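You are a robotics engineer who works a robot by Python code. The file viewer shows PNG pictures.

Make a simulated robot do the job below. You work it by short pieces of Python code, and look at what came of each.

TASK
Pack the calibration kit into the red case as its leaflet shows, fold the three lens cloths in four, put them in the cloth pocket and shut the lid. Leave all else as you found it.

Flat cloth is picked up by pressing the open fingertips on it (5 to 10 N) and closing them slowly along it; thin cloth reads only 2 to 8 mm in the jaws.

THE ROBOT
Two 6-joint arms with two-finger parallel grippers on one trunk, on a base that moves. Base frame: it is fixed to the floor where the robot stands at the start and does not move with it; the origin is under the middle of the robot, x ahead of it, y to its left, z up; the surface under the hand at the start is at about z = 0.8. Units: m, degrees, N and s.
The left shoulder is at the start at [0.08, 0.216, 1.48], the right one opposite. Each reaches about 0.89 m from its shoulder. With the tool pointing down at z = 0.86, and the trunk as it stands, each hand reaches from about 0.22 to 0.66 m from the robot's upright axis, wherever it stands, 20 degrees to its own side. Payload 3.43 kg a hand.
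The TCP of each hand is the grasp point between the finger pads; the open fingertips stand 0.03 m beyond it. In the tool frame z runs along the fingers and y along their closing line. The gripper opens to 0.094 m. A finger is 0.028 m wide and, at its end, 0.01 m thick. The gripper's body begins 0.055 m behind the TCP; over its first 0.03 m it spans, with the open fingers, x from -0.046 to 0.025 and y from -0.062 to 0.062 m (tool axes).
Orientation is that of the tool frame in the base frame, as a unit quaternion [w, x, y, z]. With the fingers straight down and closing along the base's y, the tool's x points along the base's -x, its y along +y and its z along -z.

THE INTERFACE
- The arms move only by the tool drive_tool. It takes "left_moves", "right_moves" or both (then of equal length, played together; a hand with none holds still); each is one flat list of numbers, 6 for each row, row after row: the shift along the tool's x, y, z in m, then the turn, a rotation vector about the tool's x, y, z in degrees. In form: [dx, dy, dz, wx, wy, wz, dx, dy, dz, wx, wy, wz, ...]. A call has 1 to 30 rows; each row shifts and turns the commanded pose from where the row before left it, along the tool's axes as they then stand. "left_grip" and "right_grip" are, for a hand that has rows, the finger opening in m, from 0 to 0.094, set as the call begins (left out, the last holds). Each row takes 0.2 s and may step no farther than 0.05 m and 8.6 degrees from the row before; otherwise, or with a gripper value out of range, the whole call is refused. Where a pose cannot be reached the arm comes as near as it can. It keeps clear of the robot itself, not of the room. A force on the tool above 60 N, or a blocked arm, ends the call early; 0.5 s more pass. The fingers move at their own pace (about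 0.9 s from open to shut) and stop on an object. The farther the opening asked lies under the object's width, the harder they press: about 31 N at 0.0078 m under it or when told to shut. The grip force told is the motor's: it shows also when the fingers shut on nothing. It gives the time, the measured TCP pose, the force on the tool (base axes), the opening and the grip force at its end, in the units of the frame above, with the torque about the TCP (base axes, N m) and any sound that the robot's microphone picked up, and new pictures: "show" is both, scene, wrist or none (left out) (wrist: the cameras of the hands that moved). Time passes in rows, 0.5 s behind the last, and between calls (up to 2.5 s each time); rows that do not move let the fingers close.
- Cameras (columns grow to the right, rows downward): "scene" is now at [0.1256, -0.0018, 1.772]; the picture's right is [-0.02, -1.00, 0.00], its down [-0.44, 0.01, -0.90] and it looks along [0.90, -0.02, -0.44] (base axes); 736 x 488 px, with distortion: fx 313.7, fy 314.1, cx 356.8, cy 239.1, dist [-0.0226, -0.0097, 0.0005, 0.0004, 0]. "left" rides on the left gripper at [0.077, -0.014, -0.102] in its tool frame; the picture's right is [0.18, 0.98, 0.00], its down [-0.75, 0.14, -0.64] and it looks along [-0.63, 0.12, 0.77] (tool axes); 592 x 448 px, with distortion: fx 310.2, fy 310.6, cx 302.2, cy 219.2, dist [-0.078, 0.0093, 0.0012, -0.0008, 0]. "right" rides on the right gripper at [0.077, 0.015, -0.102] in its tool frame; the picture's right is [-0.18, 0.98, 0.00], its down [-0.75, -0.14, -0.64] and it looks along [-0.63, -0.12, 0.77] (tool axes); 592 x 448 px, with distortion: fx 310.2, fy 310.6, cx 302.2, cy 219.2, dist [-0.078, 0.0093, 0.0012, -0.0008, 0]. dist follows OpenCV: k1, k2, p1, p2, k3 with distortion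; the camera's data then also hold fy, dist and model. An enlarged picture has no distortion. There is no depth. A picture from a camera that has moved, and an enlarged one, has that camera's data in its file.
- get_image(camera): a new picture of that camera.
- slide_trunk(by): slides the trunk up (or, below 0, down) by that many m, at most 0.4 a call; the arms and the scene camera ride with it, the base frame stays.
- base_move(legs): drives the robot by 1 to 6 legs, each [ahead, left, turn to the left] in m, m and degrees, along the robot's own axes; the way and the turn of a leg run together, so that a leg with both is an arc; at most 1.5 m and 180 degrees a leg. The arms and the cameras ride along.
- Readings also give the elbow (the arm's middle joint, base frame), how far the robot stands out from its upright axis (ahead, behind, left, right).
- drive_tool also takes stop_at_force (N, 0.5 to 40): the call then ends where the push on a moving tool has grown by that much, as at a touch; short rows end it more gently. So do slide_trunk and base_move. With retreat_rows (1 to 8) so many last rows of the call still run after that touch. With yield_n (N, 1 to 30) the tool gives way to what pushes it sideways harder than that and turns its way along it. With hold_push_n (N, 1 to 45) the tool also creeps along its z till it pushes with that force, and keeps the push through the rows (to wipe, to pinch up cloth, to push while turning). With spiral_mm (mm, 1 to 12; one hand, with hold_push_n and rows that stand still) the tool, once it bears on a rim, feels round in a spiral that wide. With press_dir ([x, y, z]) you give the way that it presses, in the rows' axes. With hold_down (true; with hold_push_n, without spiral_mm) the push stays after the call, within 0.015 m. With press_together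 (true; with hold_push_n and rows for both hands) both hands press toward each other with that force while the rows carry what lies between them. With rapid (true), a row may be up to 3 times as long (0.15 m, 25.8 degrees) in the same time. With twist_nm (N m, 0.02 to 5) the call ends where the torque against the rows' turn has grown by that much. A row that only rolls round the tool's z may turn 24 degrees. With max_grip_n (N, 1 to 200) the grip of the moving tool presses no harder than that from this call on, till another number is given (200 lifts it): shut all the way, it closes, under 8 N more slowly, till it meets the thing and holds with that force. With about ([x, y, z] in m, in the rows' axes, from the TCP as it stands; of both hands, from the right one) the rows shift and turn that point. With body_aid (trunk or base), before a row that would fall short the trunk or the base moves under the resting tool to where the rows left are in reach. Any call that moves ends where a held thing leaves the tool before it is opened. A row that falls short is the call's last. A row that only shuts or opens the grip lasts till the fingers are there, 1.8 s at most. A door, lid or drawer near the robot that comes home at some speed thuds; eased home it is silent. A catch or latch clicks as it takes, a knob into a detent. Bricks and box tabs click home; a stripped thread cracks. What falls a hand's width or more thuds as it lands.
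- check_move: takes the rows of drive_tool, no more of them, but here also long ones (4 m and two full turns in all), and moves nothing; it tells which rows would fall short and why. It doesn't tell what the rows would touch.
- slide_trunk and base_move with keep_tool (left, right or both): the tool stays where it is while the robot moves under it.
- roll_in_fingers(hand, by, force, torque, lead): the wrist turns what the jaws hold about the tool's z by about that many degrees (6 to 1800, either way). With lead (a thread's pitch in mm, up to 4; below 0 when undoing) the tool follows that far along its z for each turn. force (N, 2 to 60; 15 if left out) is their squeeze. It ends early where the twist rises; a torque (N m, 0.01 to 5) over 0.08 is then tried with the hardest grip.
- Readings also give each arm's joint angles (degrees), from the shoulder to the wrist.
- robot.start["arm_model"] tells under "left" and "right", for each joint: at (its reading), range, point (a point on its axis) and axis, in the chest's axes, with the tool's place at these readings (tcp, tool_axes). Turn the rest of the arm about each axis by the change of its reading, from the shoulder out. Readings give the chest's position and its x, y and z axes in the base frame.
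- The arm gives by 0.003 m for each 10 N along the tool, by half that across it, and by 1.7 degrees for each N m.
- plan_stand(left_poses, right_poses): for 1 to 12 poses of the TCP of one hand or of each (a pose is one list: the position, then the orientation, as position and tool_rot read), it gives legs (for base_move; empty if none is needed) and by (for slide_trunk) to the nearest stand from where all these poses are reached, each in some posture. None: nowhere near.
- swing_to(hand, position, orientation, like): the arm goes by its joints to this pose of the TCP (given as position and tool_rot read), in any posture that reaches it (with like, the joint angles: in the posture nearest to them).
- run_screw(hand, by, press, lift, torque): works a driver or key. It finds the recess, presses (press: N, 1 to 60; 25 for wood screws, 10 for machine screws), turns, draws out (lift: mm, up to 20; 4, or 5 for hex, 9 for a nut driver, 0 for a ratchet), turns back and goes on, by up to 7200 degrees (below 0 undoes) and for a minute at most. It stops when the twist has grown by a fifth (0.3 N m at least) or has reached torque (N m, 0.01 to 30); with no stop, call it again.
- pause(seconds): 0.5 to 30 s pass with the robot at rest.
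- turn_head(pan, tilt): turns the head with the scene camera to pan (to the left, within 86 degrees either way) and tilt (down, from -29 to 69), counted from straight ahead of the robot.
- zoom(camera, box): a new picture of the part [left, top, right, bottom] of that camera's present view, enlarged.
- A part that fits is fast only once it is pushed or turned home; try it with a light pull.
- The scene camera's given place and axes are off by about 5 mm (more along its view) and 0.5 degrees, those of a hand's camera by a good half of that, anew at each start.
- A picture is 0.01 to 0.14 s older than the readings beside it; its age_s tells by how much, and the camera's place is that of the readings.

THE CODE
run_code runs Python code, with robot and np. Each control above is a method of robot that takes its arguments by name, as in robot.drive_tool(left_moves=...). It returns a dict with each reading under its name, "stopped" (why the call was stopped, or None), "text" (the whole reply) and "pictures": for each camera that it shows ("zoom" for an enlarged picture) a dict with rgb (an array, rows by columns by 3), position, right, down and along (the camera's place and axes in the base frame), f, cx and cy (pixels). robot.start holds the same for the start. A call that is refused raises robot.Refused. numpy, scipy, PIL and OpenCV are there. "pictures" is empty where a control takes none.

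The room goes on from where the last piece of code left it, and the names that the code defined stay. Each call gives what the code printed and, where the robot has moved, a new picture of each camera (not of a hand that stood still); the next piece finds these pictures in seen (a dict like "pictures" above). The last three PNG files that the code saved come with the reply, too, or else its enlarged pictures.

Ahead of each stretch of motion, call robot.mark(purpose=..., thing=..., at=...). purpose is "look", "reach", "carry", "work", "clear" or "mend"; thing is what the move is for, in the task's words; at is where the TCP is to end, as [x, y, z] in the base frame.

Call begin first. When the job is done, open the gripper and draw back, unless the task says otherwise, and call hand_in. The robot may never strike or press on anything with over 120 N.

Request:
begin()

```text
The code runs in /workdir/runs/start0.
clock: 0.0
left_position: [0.5747, 0.2773, 1.0635]
left_tool_rot: [-0.001, 0.0, 1.0, 0.0]
left_ft_force: [0.0, 0.0, 0.0]
left_ft_torque: [0.0, 0.0, 0.0]
left_gripper_width: 0.0939
left_gripper_force: 0.0
left_joint angles: [7.1, 26.3, 0.0, 88.1, 0.0, -114.5, -7.1]
left_elbow: [0.272, 0.24, 1.171]
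right_position: [0.5987, -0.2216, 1.0638]
right_tool_rot: [0.0, -0.001, 1.0, 0.001]
right_ft_force: [0.0, 0.0, 0.0]
right_ft_torque: [0.0, 0.0, 0.0]
right_gripper_width: 0.0939
right_gripper_force: 0.1
right_joint angles: [0.7, 29.5, 0.0, 82.9, 0.1, -112.4, -0.8]
right_elbow: [0.291, -0.218, 1.182]
trunk travel left (down, up): [-0.811, 0.029]
robot x, y, heading: [-0.0002, 0.0022, -0.1]
stands out: [0.64, 0.33, 0.34, 0.3]
chest position: [0.0004, 0.0, 1.4794]
chest axes: [[1.0, 0.0, -0.0003], [0.0, 1.0, 0.0], [0.0003, 0.0, 1.0]]
head pan, tilt: [-1.1, 26.0]
at 0 s; pictures: scene, right, left
```

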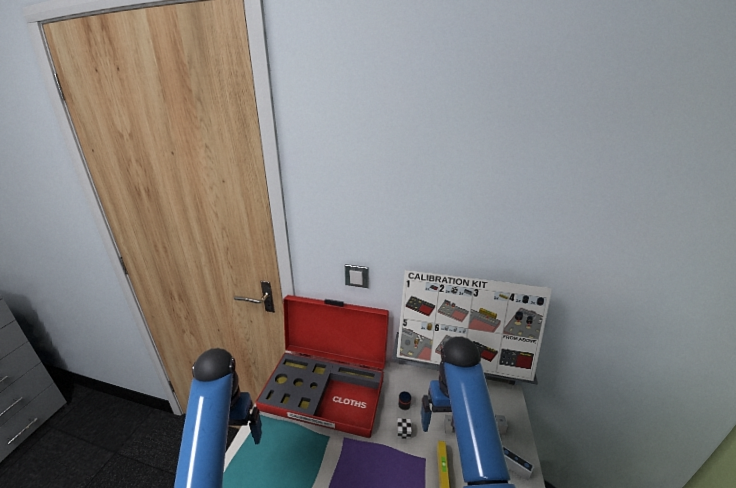

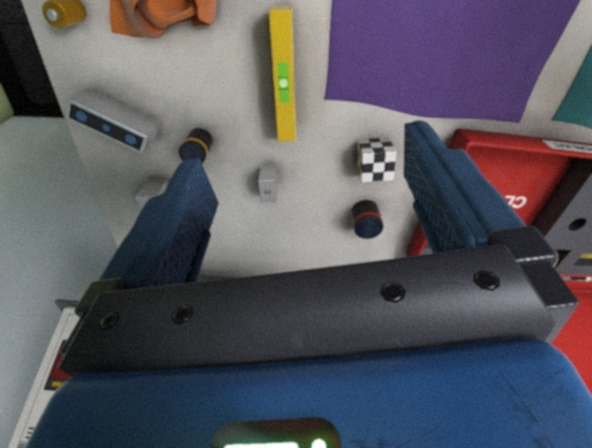

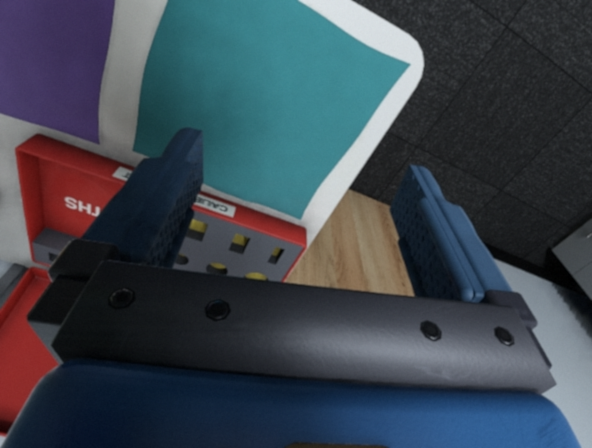

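```python
from PIL import Image
import cv2, json
def save(p,name,scale=1):
    im=Image.fromarray(p['rgb'] if isinstance(p,dict) else p)
    if scale!=1: im=im.resize((int(im.width*scale),int(im.height*scale)),Image.LANCZOS)
    im.save(name)
r=robot.zoom(camera='scene',box=[390,265,560,385])
print(r['text'])
p=r['pictures']['zoom']; print({k:(v if k!='rgb' else v.shape) for k,v in p.items()})
save(p,'leaf.png')
print(robot.start.keys())
print(robot.start['arm_model'])
```

```text
3.97 times; it has an f, cx and cy of its own
{'position': array([ 0.1256, -0.0018,  1.772 ]), 'right': array([-0.0192, -0.9998,  0.    ]), 'down': array([-0.4379,  0.0084, -0.899 ]), 'along': array([ 0.8988, -0.0173, -0.4379]), 'f': 1246.6, 'cx': -109.0, 'cy': -103.0, 'age_s': 0.042, 'rgb': (486, 736, 3)}
dict_keys(['stopped', 'text', 'clock', 'left_position', 'left_tool_rot', 'left_ft_force', 'left_ft_torque', 'left_gripper_width', 'left_gripper_force', 'left_joint angles', 'left_elbow', 'right_position', 'right_tool_rot', 'right_ft_force', 'right_ft_torque', 'right_gripper_width', 'right_gripper_force', 'right_joint angles', 'right_elbow', 'trunk travel left (down, up)', 'robot x, y, heading', 'stands out', 'chest position', 'chest axes', 'head pan, tilt', 'pictures', 'arm_model'])
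{'left': {'at': [7.1, 26.33, 0.0, 88.12, 0.0, -114.48, -7.1], 'range': [[-107.0, 107.0], [-66.0, 124.0], [0.0, 0.0], [2.0, 147.0], [-164.0, 164.0], [-115.0, 115.0], [-172.0, 172.0]], 'point': [[0.0795, 0.2156, 0.1021], [0.0796, 0.2156, 0.0002], [0.1275, 0.2216, -0.0972], [0.2721, 0.2396, -0.3081], [0.3791, 0.2529, -0.2998], [0.5741, 0.2772, -0.2103], [0.5741, 0.2772, -0.2803]], 'axis': [[-0.0003, 0.0, 1.0], [0.1237, -0.9923, 0.0], [0.0, 0.0, 0.0], [0.1237, -0.9923, 0.0], [-0.9033, -0.1126, -0.414], [0.1237, -0.9923, 0.0], [0.0003, 0.0001, 1.0]], 'slides': [False, False, False, False, False, False, False], 'tcp': [0.5741, 0.2772, -0.4153], 'tool_axes': [[-1.0, -0.0001, 0.0003], [-0.0001, 1.0, -0.0001], [-0.0003, -0.0001, -1.0]]}, 'right': {'at': [0.68, 29.48, 0.0, 82.94, 0.06, -112.37, -0.75], 'range': [[-107.0, 107.0], [-66.0, 124.0], [0.0, 0.0], [2.0, 147.0], [-164.0, 164.0], [-115.0, 115.0], [-172.0, 172.0]], 'point': [[0.0795, -0.2157, 0.1021], [0.0796, -0.2157, 0.0002], [0.1331, -0.2163, -0.0944], [0.2902, -0.2181, -0.297], [0.3983, -0.2194, -0.2924], [0.5979, -0.2218, -0.21], [0.5979, -0.2217, -0.28]], 'axis': [[0.0003, 0.0, -1.0], [-0.0118, -0.9999, 0.0], [0.0, 0.0, 0.0], [-0.0118, -0.9999, 0.0], [0.9243, -0.0109, 0.3816], [-0.0114, -0.9999, -0.001], [0.0012, 0.001, -1.0]], 'slides': [False, False, False, False, False, False, False], 'tcp': [0.5981, -0.2216, -0.415], 'tool_axes': [[-1.0, -0.0017, -0.0012], [-0.0017, 1.0, 0.001], [0.0012, 0.001, -1.0]]}}
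at 0 s; pictures: leaf.png
```

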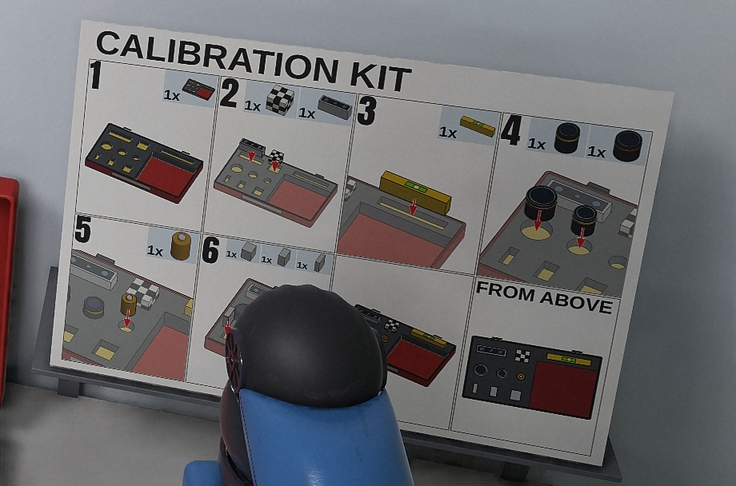

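```python
def zoom(box,name,cam='scene',scale=1):
    r=robot.zoom(camera=cam,box=box)
    p=r['pictures']['zoom']
    save(p,name,scale)
    return p
a=zoom([400,275,480,328],'z1.png',scale=1.5)
a=zoom([470,278,550,338],'z2.png',scale=1.5)
a=zoom([465,325,545,380],'z3.png',scale=1.5)
```

```text
at 0 s; pictures: z1.png, z2.png, z3.png
```

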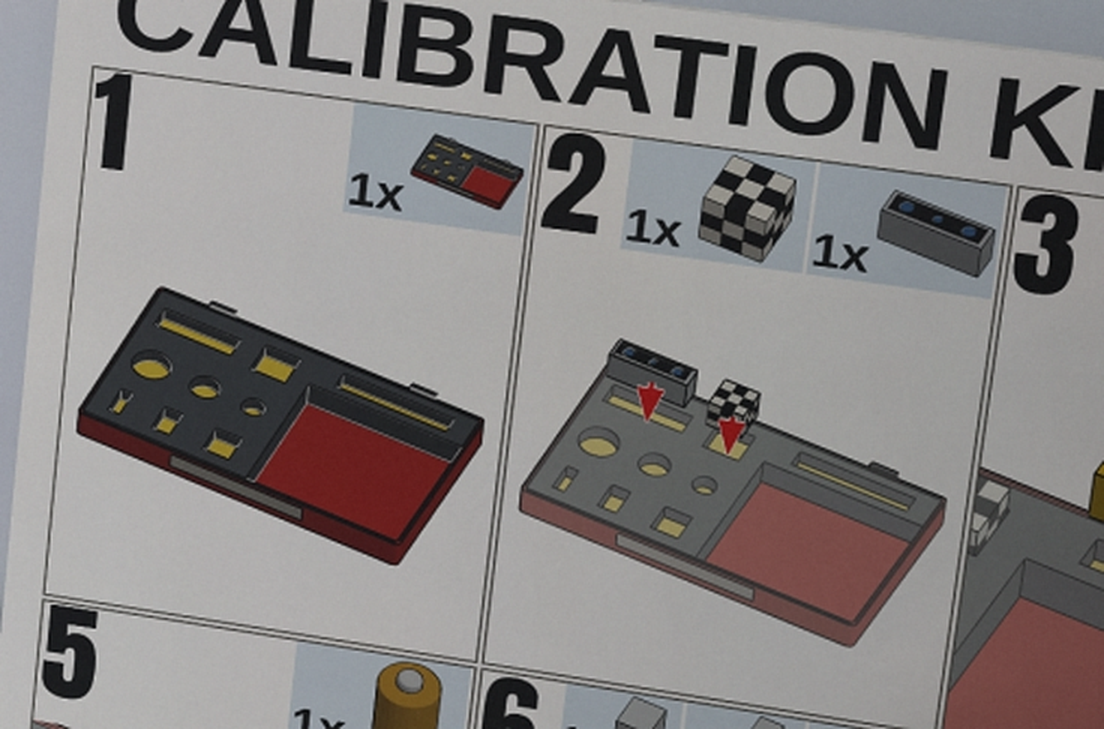

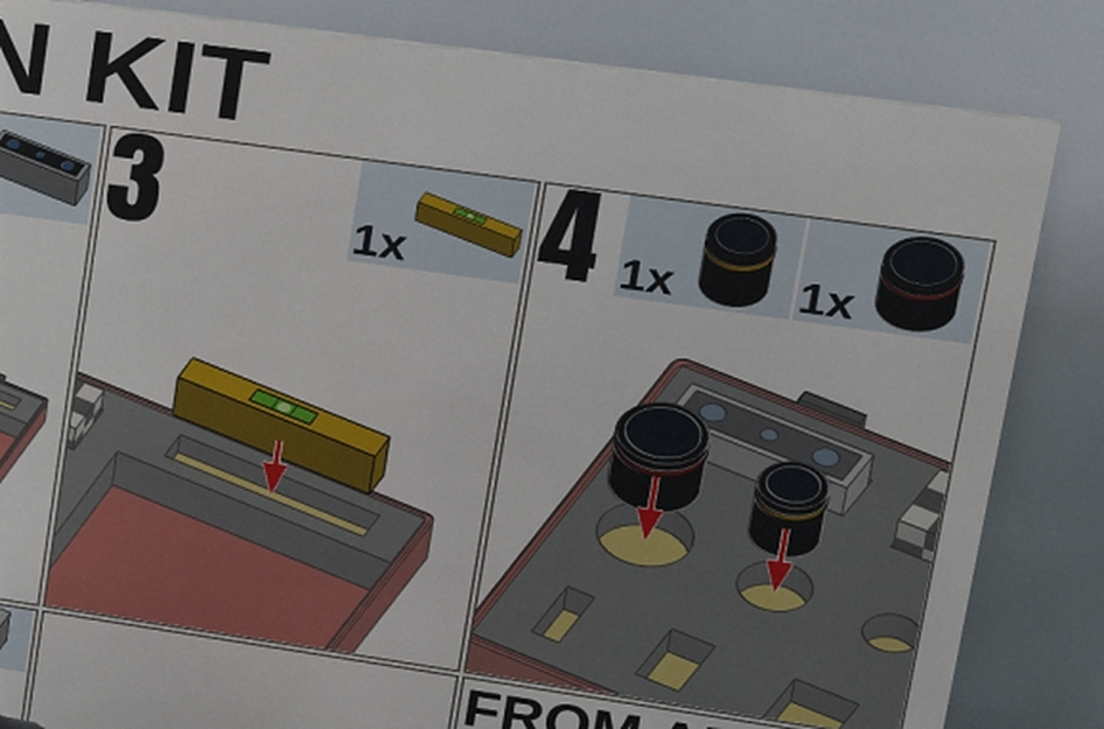

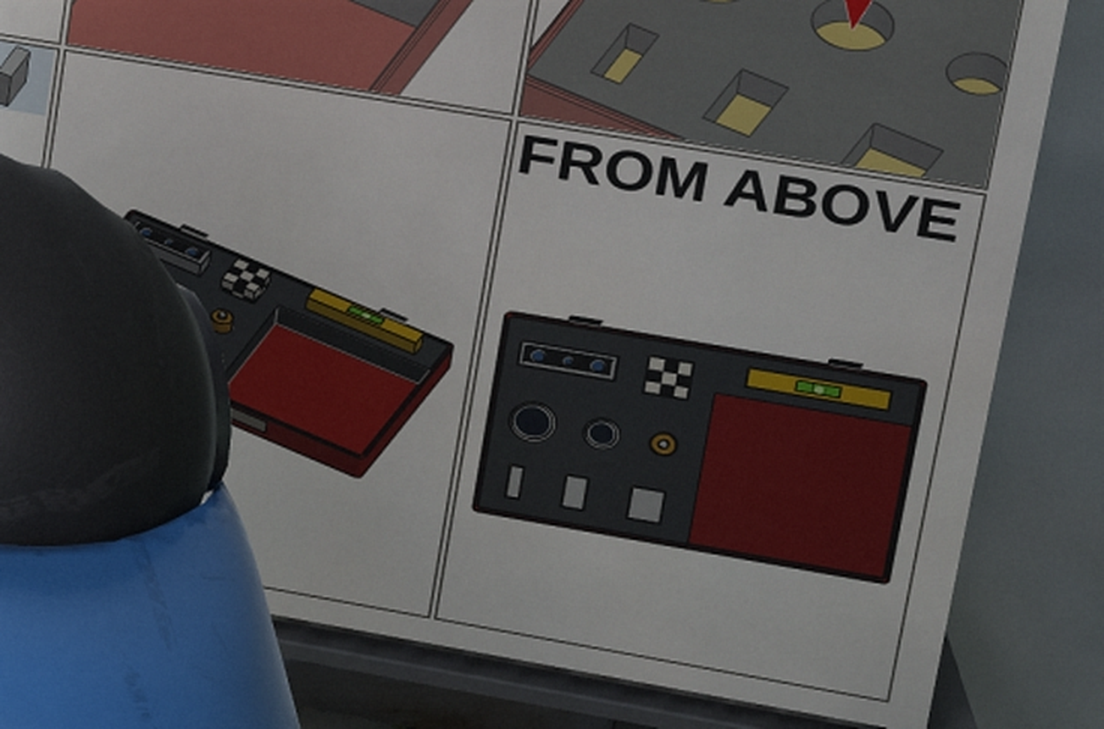

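```python
a=zoom([393,312,473,365],'z1.png',scale=1.5)
a=zoom([245,290,405,445],'z2.png',scale=1.5)
a=zoom([385,375,555,488],'z3.png',scale=1.5)
```

```text
at 0 s; pictures: z1.png, z2.png, z3.png
```

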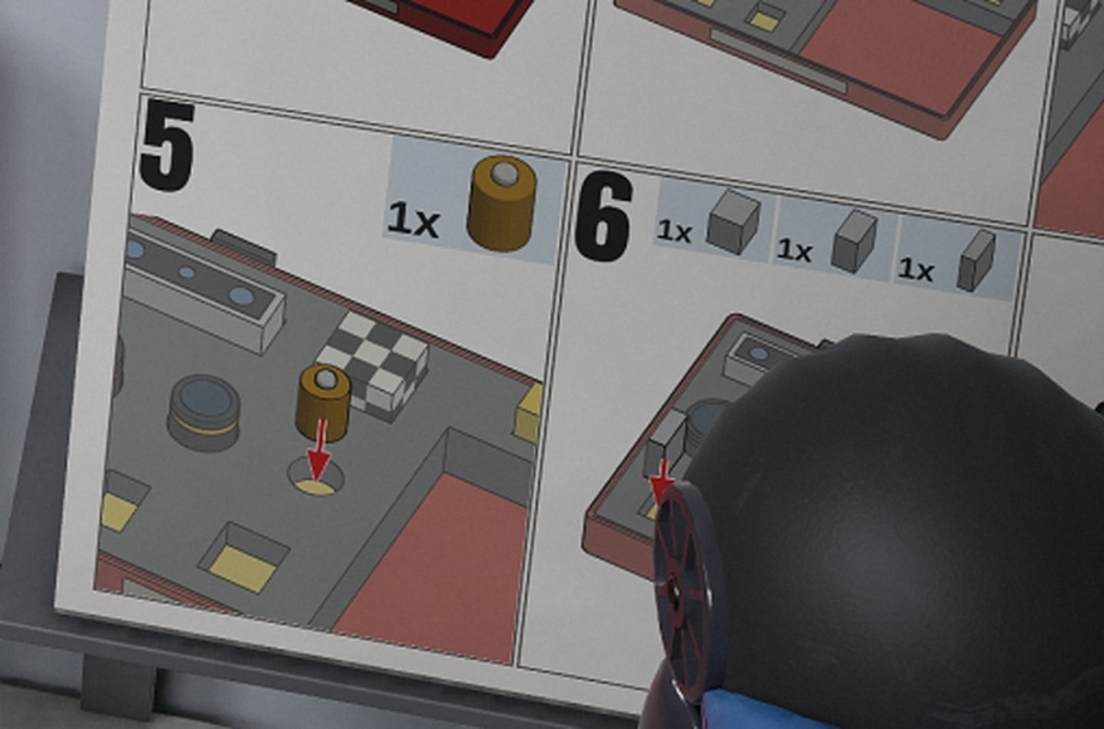

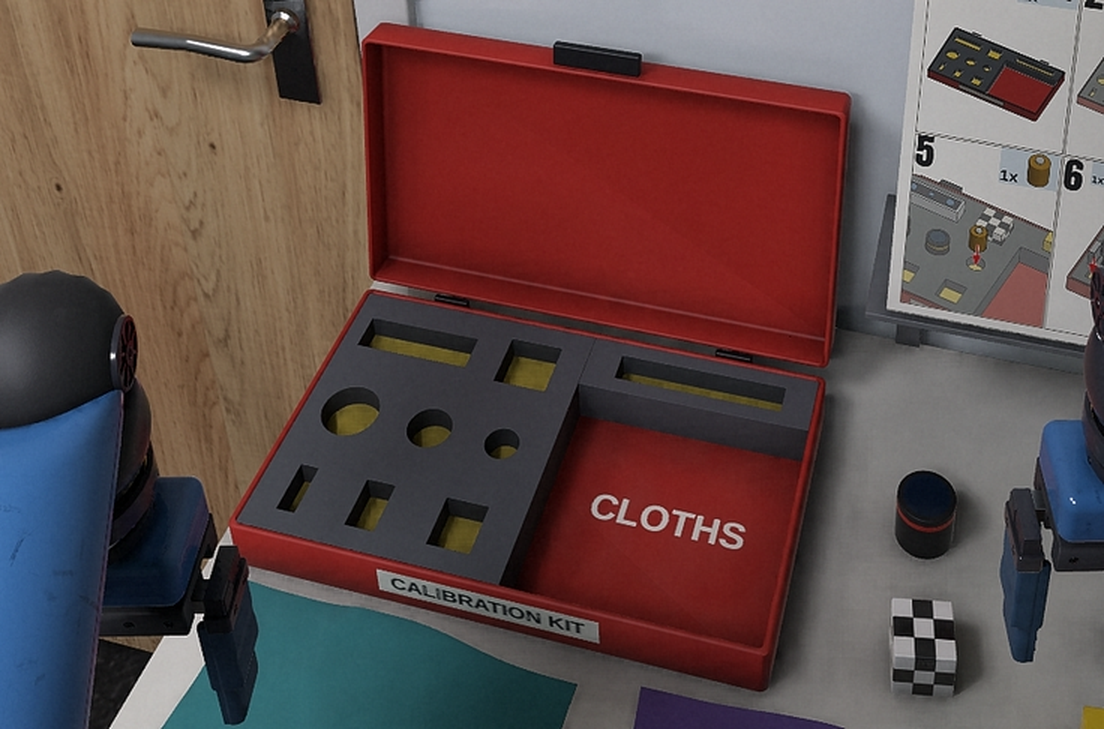

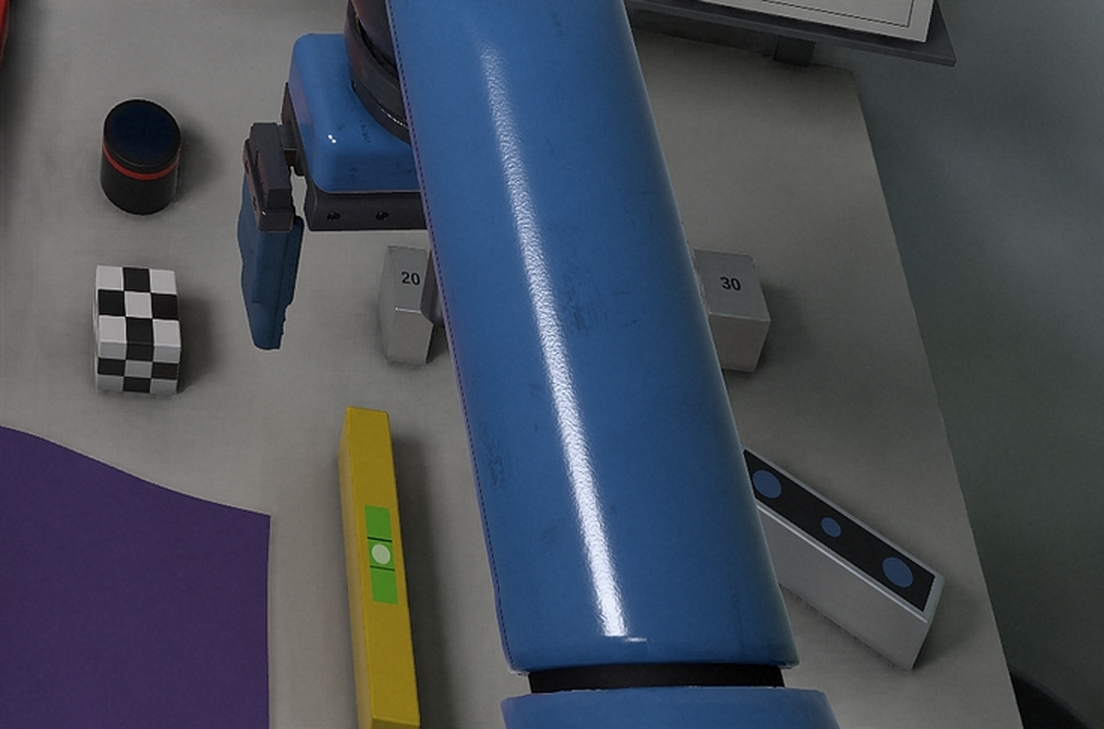

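```python
S0={k:v for k,v in robot.start['pictures'].items()}
for k,v in S0.items(): print(k,{a:b for a,b in v.items() if a!='rgb'})
Z0={}
Z0['case']=robot.zoom(camera='scene',box=[245,290,405,445])['pictures']['zoom']
robot.mark(purpose='look',thing='table with the calibration kit',at=[0.5987,-0.2216,1.0638])
r=robot.turn_head(pan=0,tilt=62)
print(r['text'])
S1=r['pictures']['scene']
print({a:b for a,b in S1.items() if a!='rgb'})
save(S1,'s.png',2)
```

```text
scene {'position': array([ 0.1256, -0.0018,  1.772 ]), 'right': array([-0.0192, -0.9998,  0.    ]), 'down': array([-0.4379,  0.0084, -0.899 ]), 'along': array([ 0.8988, -0.0173, -0.4379]), 'f': 313.7, 'cx': 356.8, 'cy': 239.1, 'fy': 314.1, 'dist': array([-0.0226, -0.0097,  0.0005,  0.0004,  0.    ]), 'model': 'radial', 'age_s': 0.042}
right {'position': array([ 0.5221, -0.2066,  1.1643]), 'right': array([0.1821, 0.9833, 0.0027]), 'down': array([ 0.7529, -0.1412,  0.6429]), 'along': array([ 0.6326, -0.1149, -0.7659]), 'f': 310.2, 'cx': 302.2, 'cy': 219.2, 'fy': 310.6, 'dist': array([-0.078 ,  0.0093,  0.0012, -0.0008,  0.    ]), 'model': 'radial', 'age_s': 0.043}
left {'position': array([0.4978, 0.2627, 1.1653]), 'right': array([-0.1847,  0.9828,  0.0014]), 'down': array([0.7535, 0.1407, 0.6423]), 'along': array([ 0.631 ,  0.1197, -0.7665]), 'f': 310.2, 'cx': 302.2, 'cy': 219.2, 'fy': 310.6, 'dist': array([-0.078 ,  0.0093,  0.0012, -0.0008,  0.    ]), 'model': 'radial', 'age_s': 0.016}
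clock: 1.4
left_position: [0.5746, 0.2773, 1.0636]
left_tool_rot: [0.0, 0.0, 1.0, 0.0]
left_ft_force: [0.0, -0.1, 0.0]
left_ft_torque: [0.0, 0.0, 0.0]
left_gripper_width: 0.0939
left_gripper_force: 0.1
left_joint angles: [7.1, 26.3, 0.0, 88.1, 0.0, -114.5, -7.1]
left_elbow: [0.272, 0.24, 1.171]
right_position: [0.5986, -0.2216, 1.0639]
right_tool_rot: [0.0, -0.001, 1.0, 0.001]
right_ft_force: [0.0, 0.0, 0.1]
right_ft_torque: [0.01, 0.0, -0.01]
right_gripper_width: 0.0939
right_gripper_force: 0.0
right_joint angles: [0.7, 29.5, 0.0, 82.9, 0.1, -112.4, -0.8]
right_elbow: [0.291, -0.218, 1.182]
trunk travel left (down, up): [-0.811, 0.029]
robot x, y, heading: [-0.0002, 0.0022, -0.1]
stands out: [0.64, 0.33, 0.34, 0.3]
chest position: [0.0003, 0.0, 1.4794]
chest axes: [[1.0, 0.0, -0.0002], [0.0, 1.0, 0.0], [0.0002, 0.0, 1.0]]
head pan, tilt: [-0.1, 61.9]
{'position': array([ 9.6400e-02, -1.0000e-04,  1.7197e+00]), 'right': array([-0.0017, -1.    ,  0.    ]), 'down': array([-0.8826,  0.0015, -0.4702]), 'along': array([ 4.702e-01, -8.000e-04, -8.826e-01]), 'f': 313.7, 'cx': 356.8, 'cy': 239.1, 'fy': 314.1, 'dist': array([-0.0226, -0.0097,  0.0005,  0.0004,  0.    ]), 'model': 'radial', 'age_s': 0.029}
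at 1 s; pictures: scene, s.png
```

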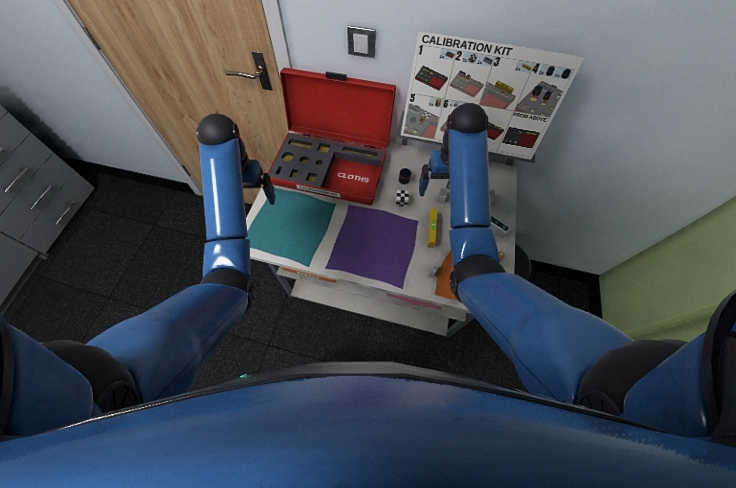

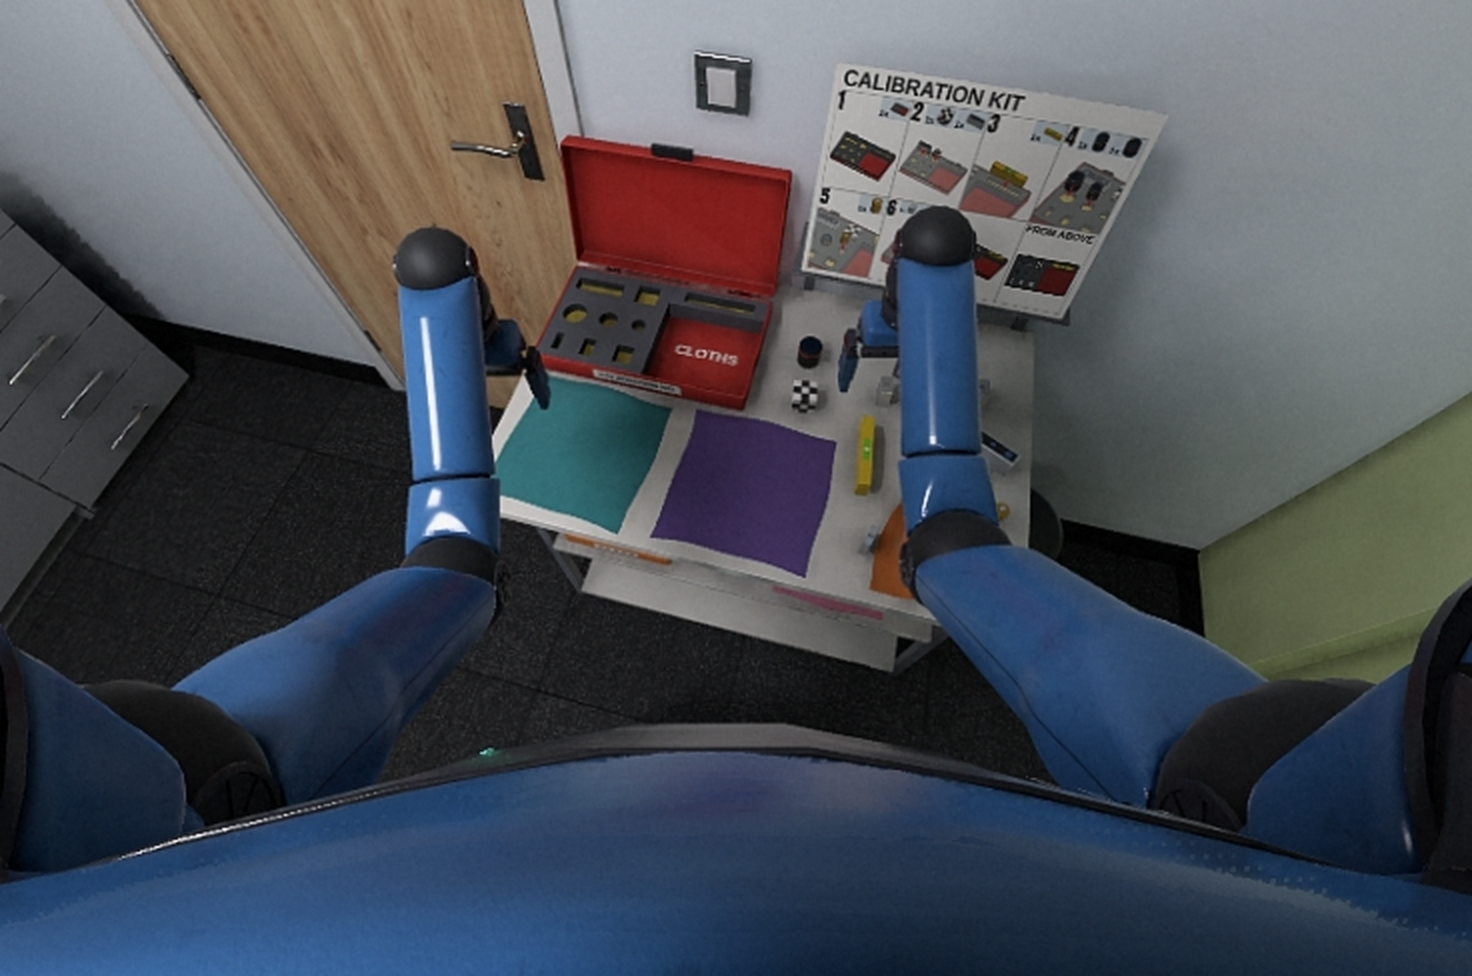

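```python
Z1={}
Z1['front']=zoom([235,180,435,320],'z1.png',scale=1.5)
Z1['right']=zoom([385,160,545,320],'z2.png',scale=1.5)
Z1['wr']=zoom([0,0,300,226],'z3.png',cam='right',scale=1.8)
```

```text
at 1 s; pictures: z1.png, z2.png, z3.png
```

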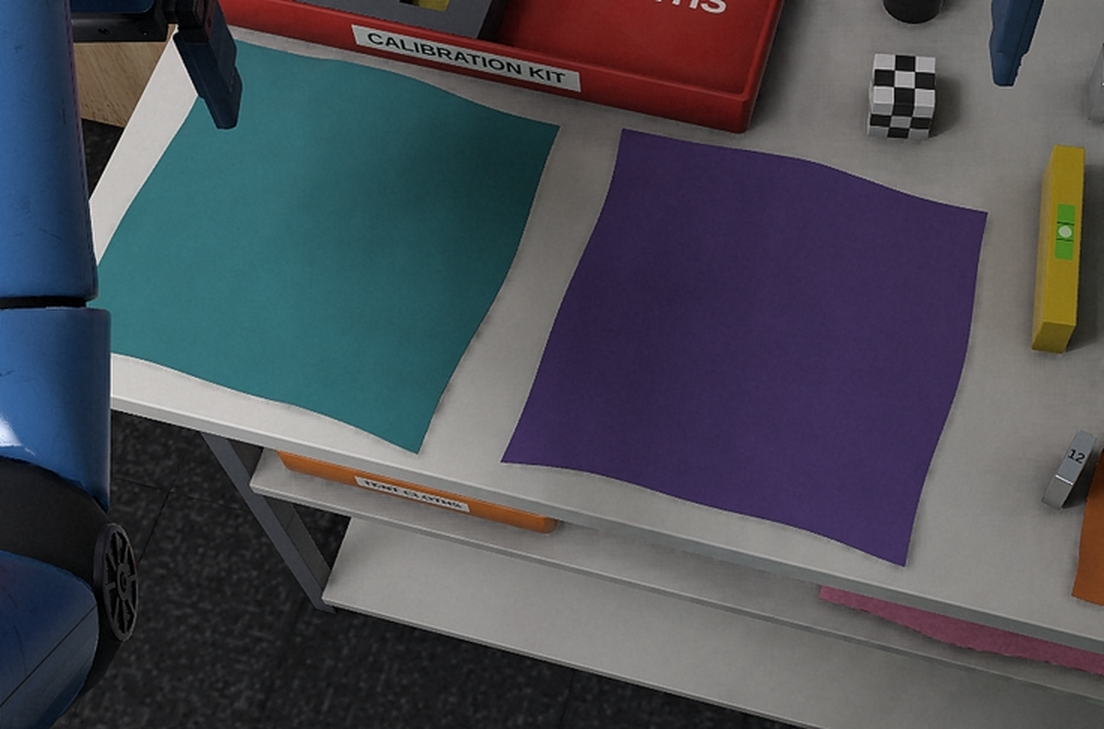

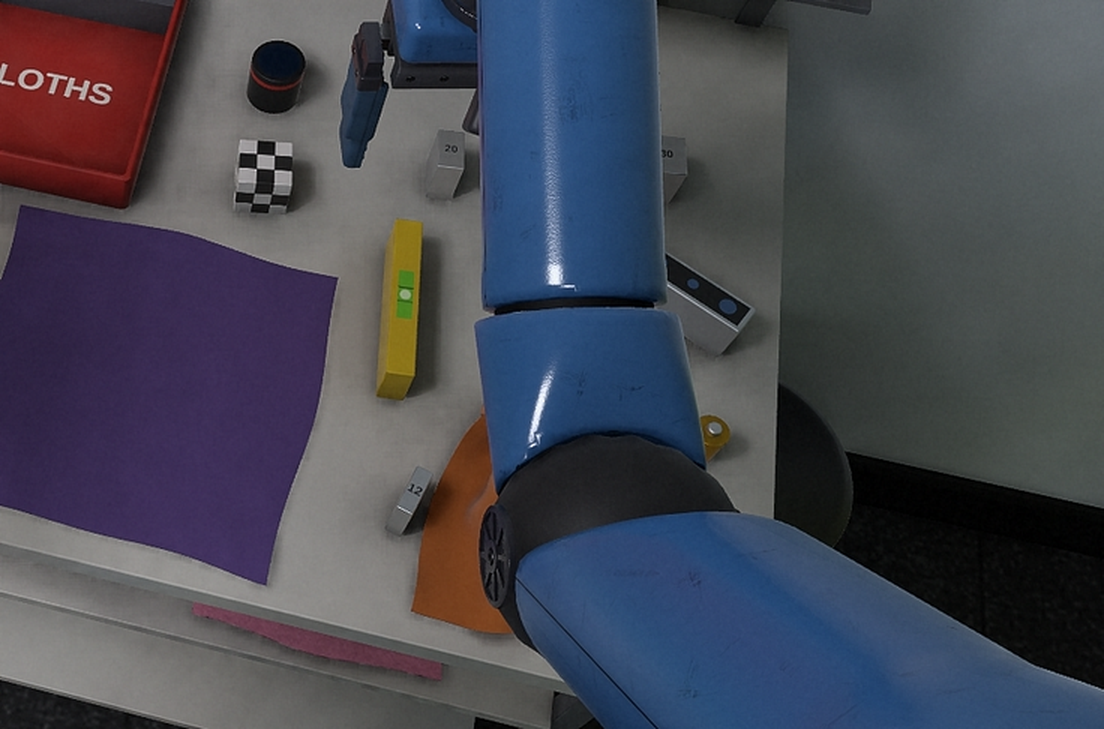

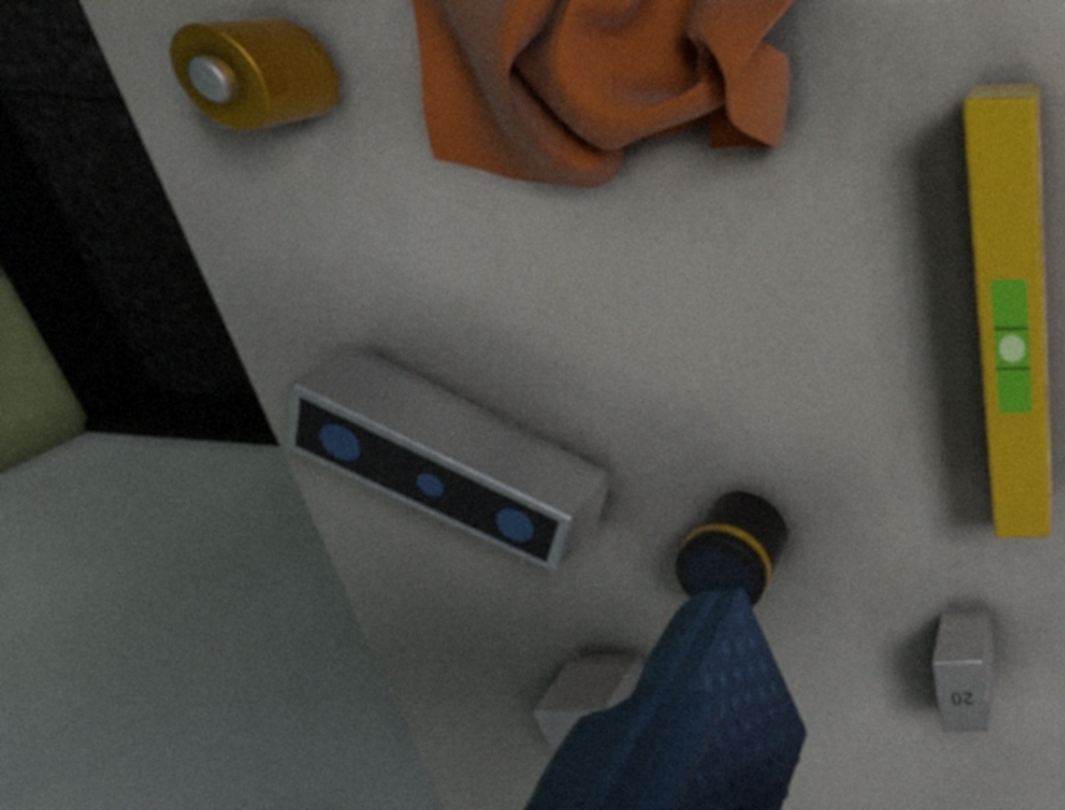

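```python
a=zoom([275,255,345,300],'z1.png',scale=1.5)
a=zoom([375,275,475,340],'z2.png',scale=1.5)
Z1['case']=zoom([260,120,400,212],'z3.png',scale=1.5)
```

```text
at 1 s; pictures: z1.png, z2.png, z3.png
```

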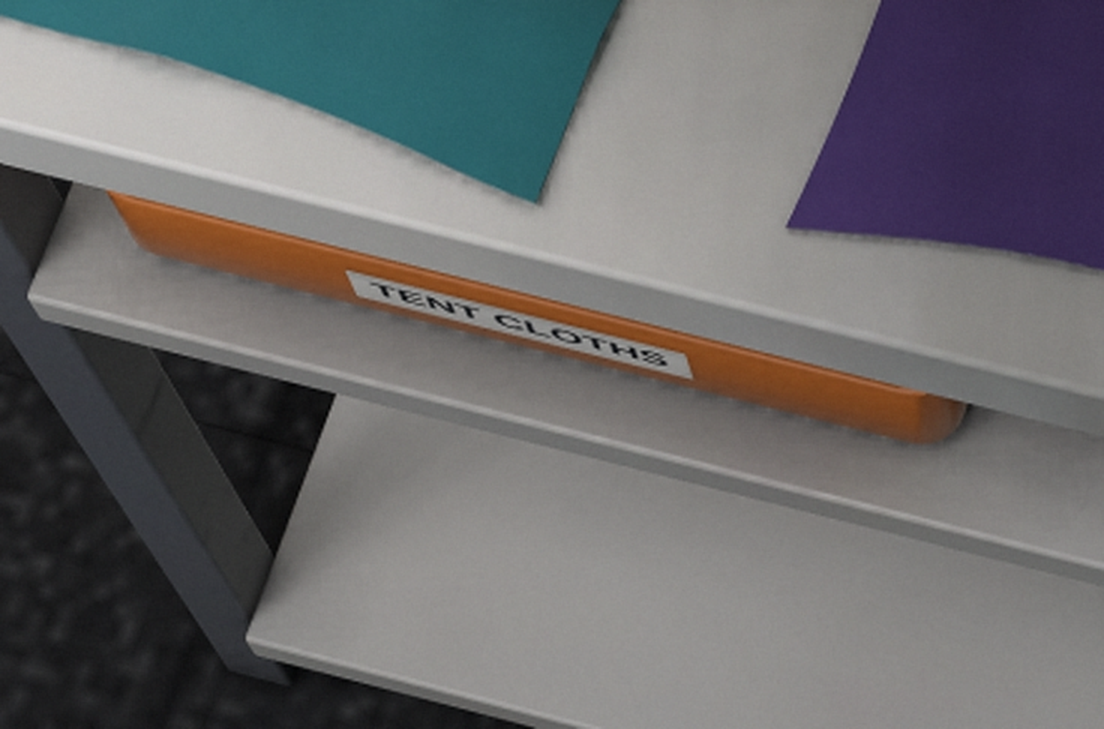

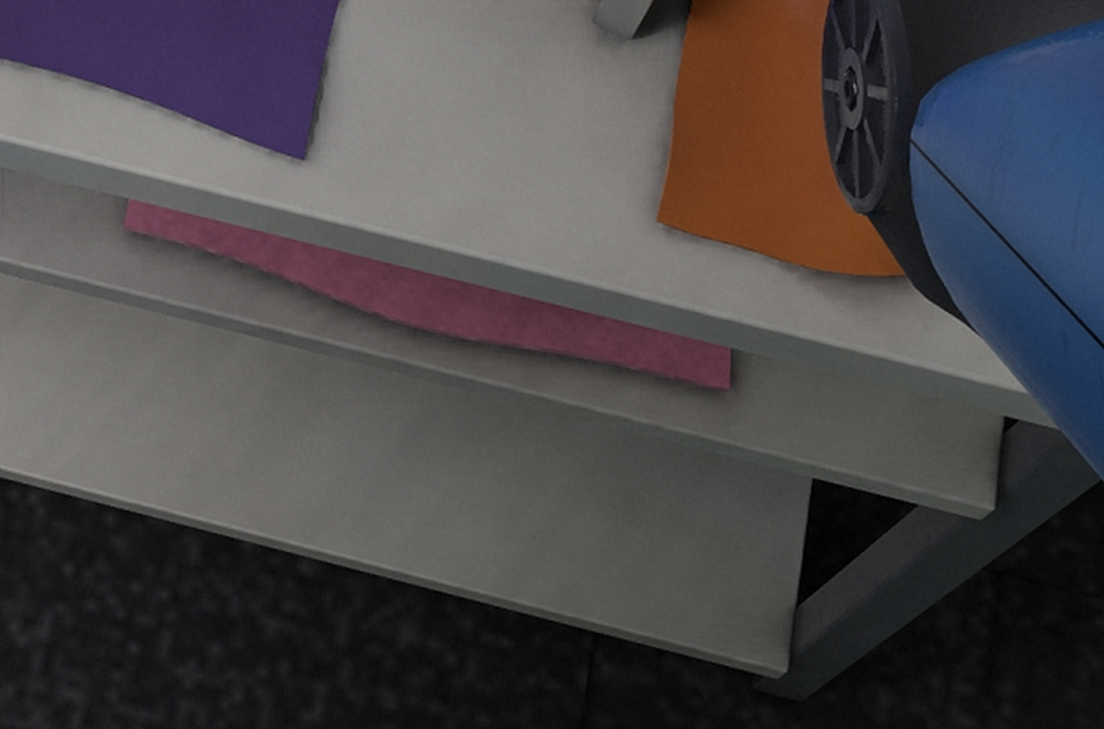

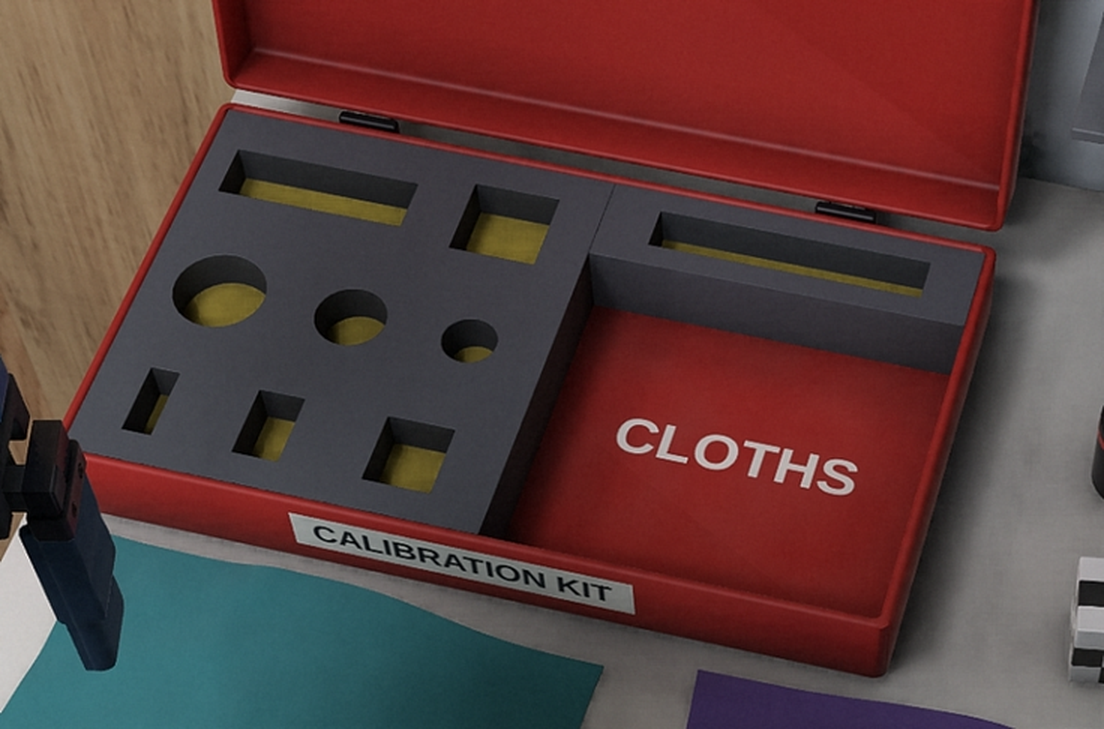

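```python
from scipy.spatial.transform import Rotation as Rot, Slerp
from scipy.optimize import least_squares
np.set_printoptions(precision=4,suppress=True,linewidth=160)
def Kof(p): return np.array([[p['f'],0,p['cx']],[0,p.get('fy',p['f']),p['cy']],[0,0,1.]])
def Rof(p):
    R=np.array([p['right'],p['down'],p['along']],float)
    u,s,vt=np.linalg.svd(R); return u@vt
def ray(p,uv):
    uv=np.array(uv,float).reshape(-1,1,2)
    d=np.array(p.get('dist',np.zeros(5)),float)
    n=cv2.undistortPointsIter(uv,Kof(p),d,None,None,(3,50,1e-9)).reshape(-1,2)
    v=np.c_[n,np.ones(len(n))]@Rof(p)
    v/=np.linalg.norm(v,axis=1,keepdims=True)
    return v
def onz(p,uv,z):
    v=ray(p,uv); o=np.array(p['position'])
    t=(z-o[2])/v[:,2]
    X=o+v*t[:,None]
    return X[0] if len(X)==1 else X
def proj(p,X):
    X=np.array(X,float).reshape(-1,3)
    c=(X-np.array(p['position']))@Rof(p).T
    x=c[:,0]/c[:,2];y=c[:,1]/c[:,2]
    k1,k2,p1,p2,k3=p.get('dist',np.zeros(5))
    r2=x*x+y*y; f=1+k1*r2+k2*r2*r2+k3*r2**3
    xd=x*f+2*p1*x*y+p2*(r2+2*x*x); yd=y*f+p1*(r2+2*y*y)+2*p2*x*y
    out=np.c_[p['f']*xd+p['cx'],p.get('fy',p['f'])*yd+p['cy']]
    out[c[:,2]<=0]=-1e5
    if 'dist' in p: out[r2>3.2]=-1e5
    return out
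def tri(obs):
    A=np.zeros((3,3));b=np.zeros(3)
    for p,uv in obs:
        v=ray(p,uv)[0];M=np.eye(3)-np.outer(v,v);A+=M;b+=M@p['position']
    X=np.linalg.solve(A,b)
    res=[np.linalg.norm(np.cross(X-p['position'],ray(p,uv)[0])) for p,uv in obs]
    return X,np.array(res)
def ortho(p,z,xr,yr,res=0.001,grid=0.05,name=None,gain=1.0):
    # picture: up = +x, left = +y
    xs=np.arange(xr[1],xr[0],-res);ys=np.arange(yr[1],yr[0],-res)
    XX,YY=np.meshgrid(xs,ys,indexing='ij')
    uv=proj(p,np.c_[XX.ravel(),YY.ravel(),np.full(XX.size,z)]).astype(np.float32).reshape(len(xs),len(ys),2)
    im=cv2.remap(p['rgb'],uv[...,0],uv[...,1],cv2.INTER_CUBIC)
    im=np.clip(im.astype(float)*gain,0,255).astype(np.uint8)
    if grid:
        ov=im.copy()
        for x in np.arange(np.ceil(xr[0]/grid)*grid,xr[1],grid):
            r=int(round((xr[1]-x)/res)); cv2.line(ov,(0,r),(im.shape[1],r),(255,255,255),1)
        for y in np.arange(np.ceil(yr[0]/grid)*grid,yr[1],grid):
            c=int(round((yr[1]-y)/res)); cv2.line(ov,(c,0),(c,im.shape[0]),(255,255,255),1)
        im=cv2.addWeighted(im,0.75,ov,0.25,0)
        for x in np.arange(np.ceil(xr[0]/grid)*grid,xr[1],grid):
            r=int(round((xr[1]-x)/res)); cv2.putText(im,'%.2f'%x,(2,r-2),0,0.4,(255,255,0),1)
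        for y in np.arange(np.ceil(yr[0]/grid)*grid,yr[1],grid):
            c=int(round((yr[1]-y)/res)); cv2.putText(im,'%.2f'%y,(c+2,12),0,0.4,(255,255,0),1)
    if name: Image.fromarray(im).save(name)
    return im
def sc(uv,s): return (np.array(uv,float)+0.5)/s-0.5
# cloth corners
for nm,a,b in [('purple far right',(Z1['front'],sc((988,212),1.5)),(S0['right'],(325,99))),
               ('purple far left',(Z1['front'],sc((622,129),1.5)),(S0['right'],(521,122))),
               ('purple far left L',(Z1['front'],sc((622,129),1.5)),(S0['left'],(99,142))),
               ('teal far right',(Z1['front'],sc((560,126),1.5)),(S0['left'],(133,150))),
               ('bubble',(Z1['right'],sc((405,294),1.5)),(Z1['wr'],sc((1012,347),1.8))),
               ('cam mid',(Z1['right'],sc((693,284),1.5)),(Z1['wr'],sc((430,484),1.8))),
               ('brass',(Z1['right'],sc((715,428),1.5)),(Z1['wr'],sc((209,78),1.8))),
               ('20',(Z1['right'],sc((451,149),1.5)),(Z1['wr'],sc((962,698),1.8))),
               ]:
    print(nm,*tri([a,b]))
ortho(S1,0.8,(0.25,1.05),(-0.65,0.5),name='o.png',gain=1.3)
```

```text
purple far right [ 0.6321 -0.2028  0.8435] [0.0008 0.0008]
purple far left [0.7077 0.028  0.8203] [0.0024 0.0024]
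purple far left L [0.7236 0.0295 0.7957] [0.0031 0.0031]
teal far right [0.7304 0.0722 0.7908] [0.0023 0.0023]
bubble [ 0.5988 -0.239   0.8763] [0.0019 0.0019]
cam mid [ 0.6199 -0.4523  0.8434] [0.0068 0.0068]
brass [ 0.5052 -0.4408  0.8471] [0.0065 0.0065]
20 [ 0.6484 -0.2556  0.9741] [0.0005 0.0005]
at 1 s; pictures: o.png
```

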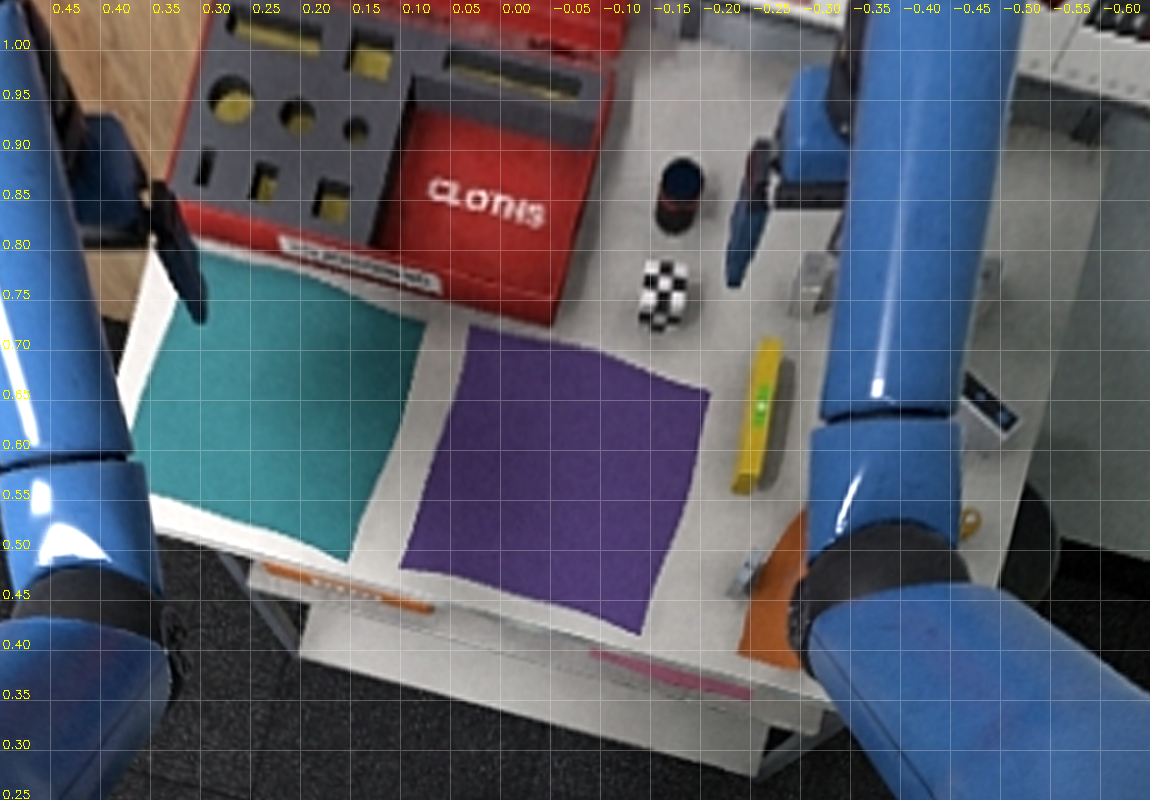

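```python
a=zoom([200,290,520,420],'z1.png',scale=1.5)
def quat(R): q=Rot.from_matrix(R).as_quat(); return [q[3],q[0],q[1],q[2]]
def qmat(q): return Rot.from_quat([q[1],q[2],q[3],q[0]]).as_matrix()
RD=np.diag([-1.,1,-1])
def Rz(a): return Rot.from_euler('z',a,degrees=True).as_matrix()
def Ry(a): return Rot.from_euler('y',a,degrees=True).as_matrix()
def Rx(a): return Rot.from_euler('x',a,degrees=True).as_matrix()
def tool(yaw,pitch=0,roll=0):
    # pitch>0: fingers point away (along heading yaw)
    return Rz(yaw)@Ry(-pitch)@Rx(roll)@RD
def pose7(p,R): return [float(x) for x in list(p)+quat(R)]
r=robot.plan_stand(right_poses=[pose7([0.98,0.215,0.87],tool(76)),pose7([0.625,-0.465,0.85],tool(-45))])
print(r['text'])
r=robot.plan_stand(right_poses=[pose7([0.98,0.215,0.87],tool(76))])
print(r['text'])
r=robot.plan_stand(left_poses=[pose7([0.98,0.215,0.87],tool(-104))])
print(r['text'])
r=robot.plan_stand(right_poses=[pose7([0.94,-0.01,0.87],tool(76))])
print(r['text'])
```

```text
legs: [[0.225, 0.15, 0.0], [0.0, 0.0, 30.0]]
by: -0.2
legs: [[0.3, 0.45, 0.0], [0.0, 0.0, 30.0]]
by: -0.2
legs: [[0.3, 0.225, 0.0], [0.0, 0.0, -30.0]]
by: -0.2
legs: [[0.225, 0.15, 0.0], [0.0, 0.0, 60.0]]
by: -0.2
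at 1 s; pictures: scene, z1.png
```

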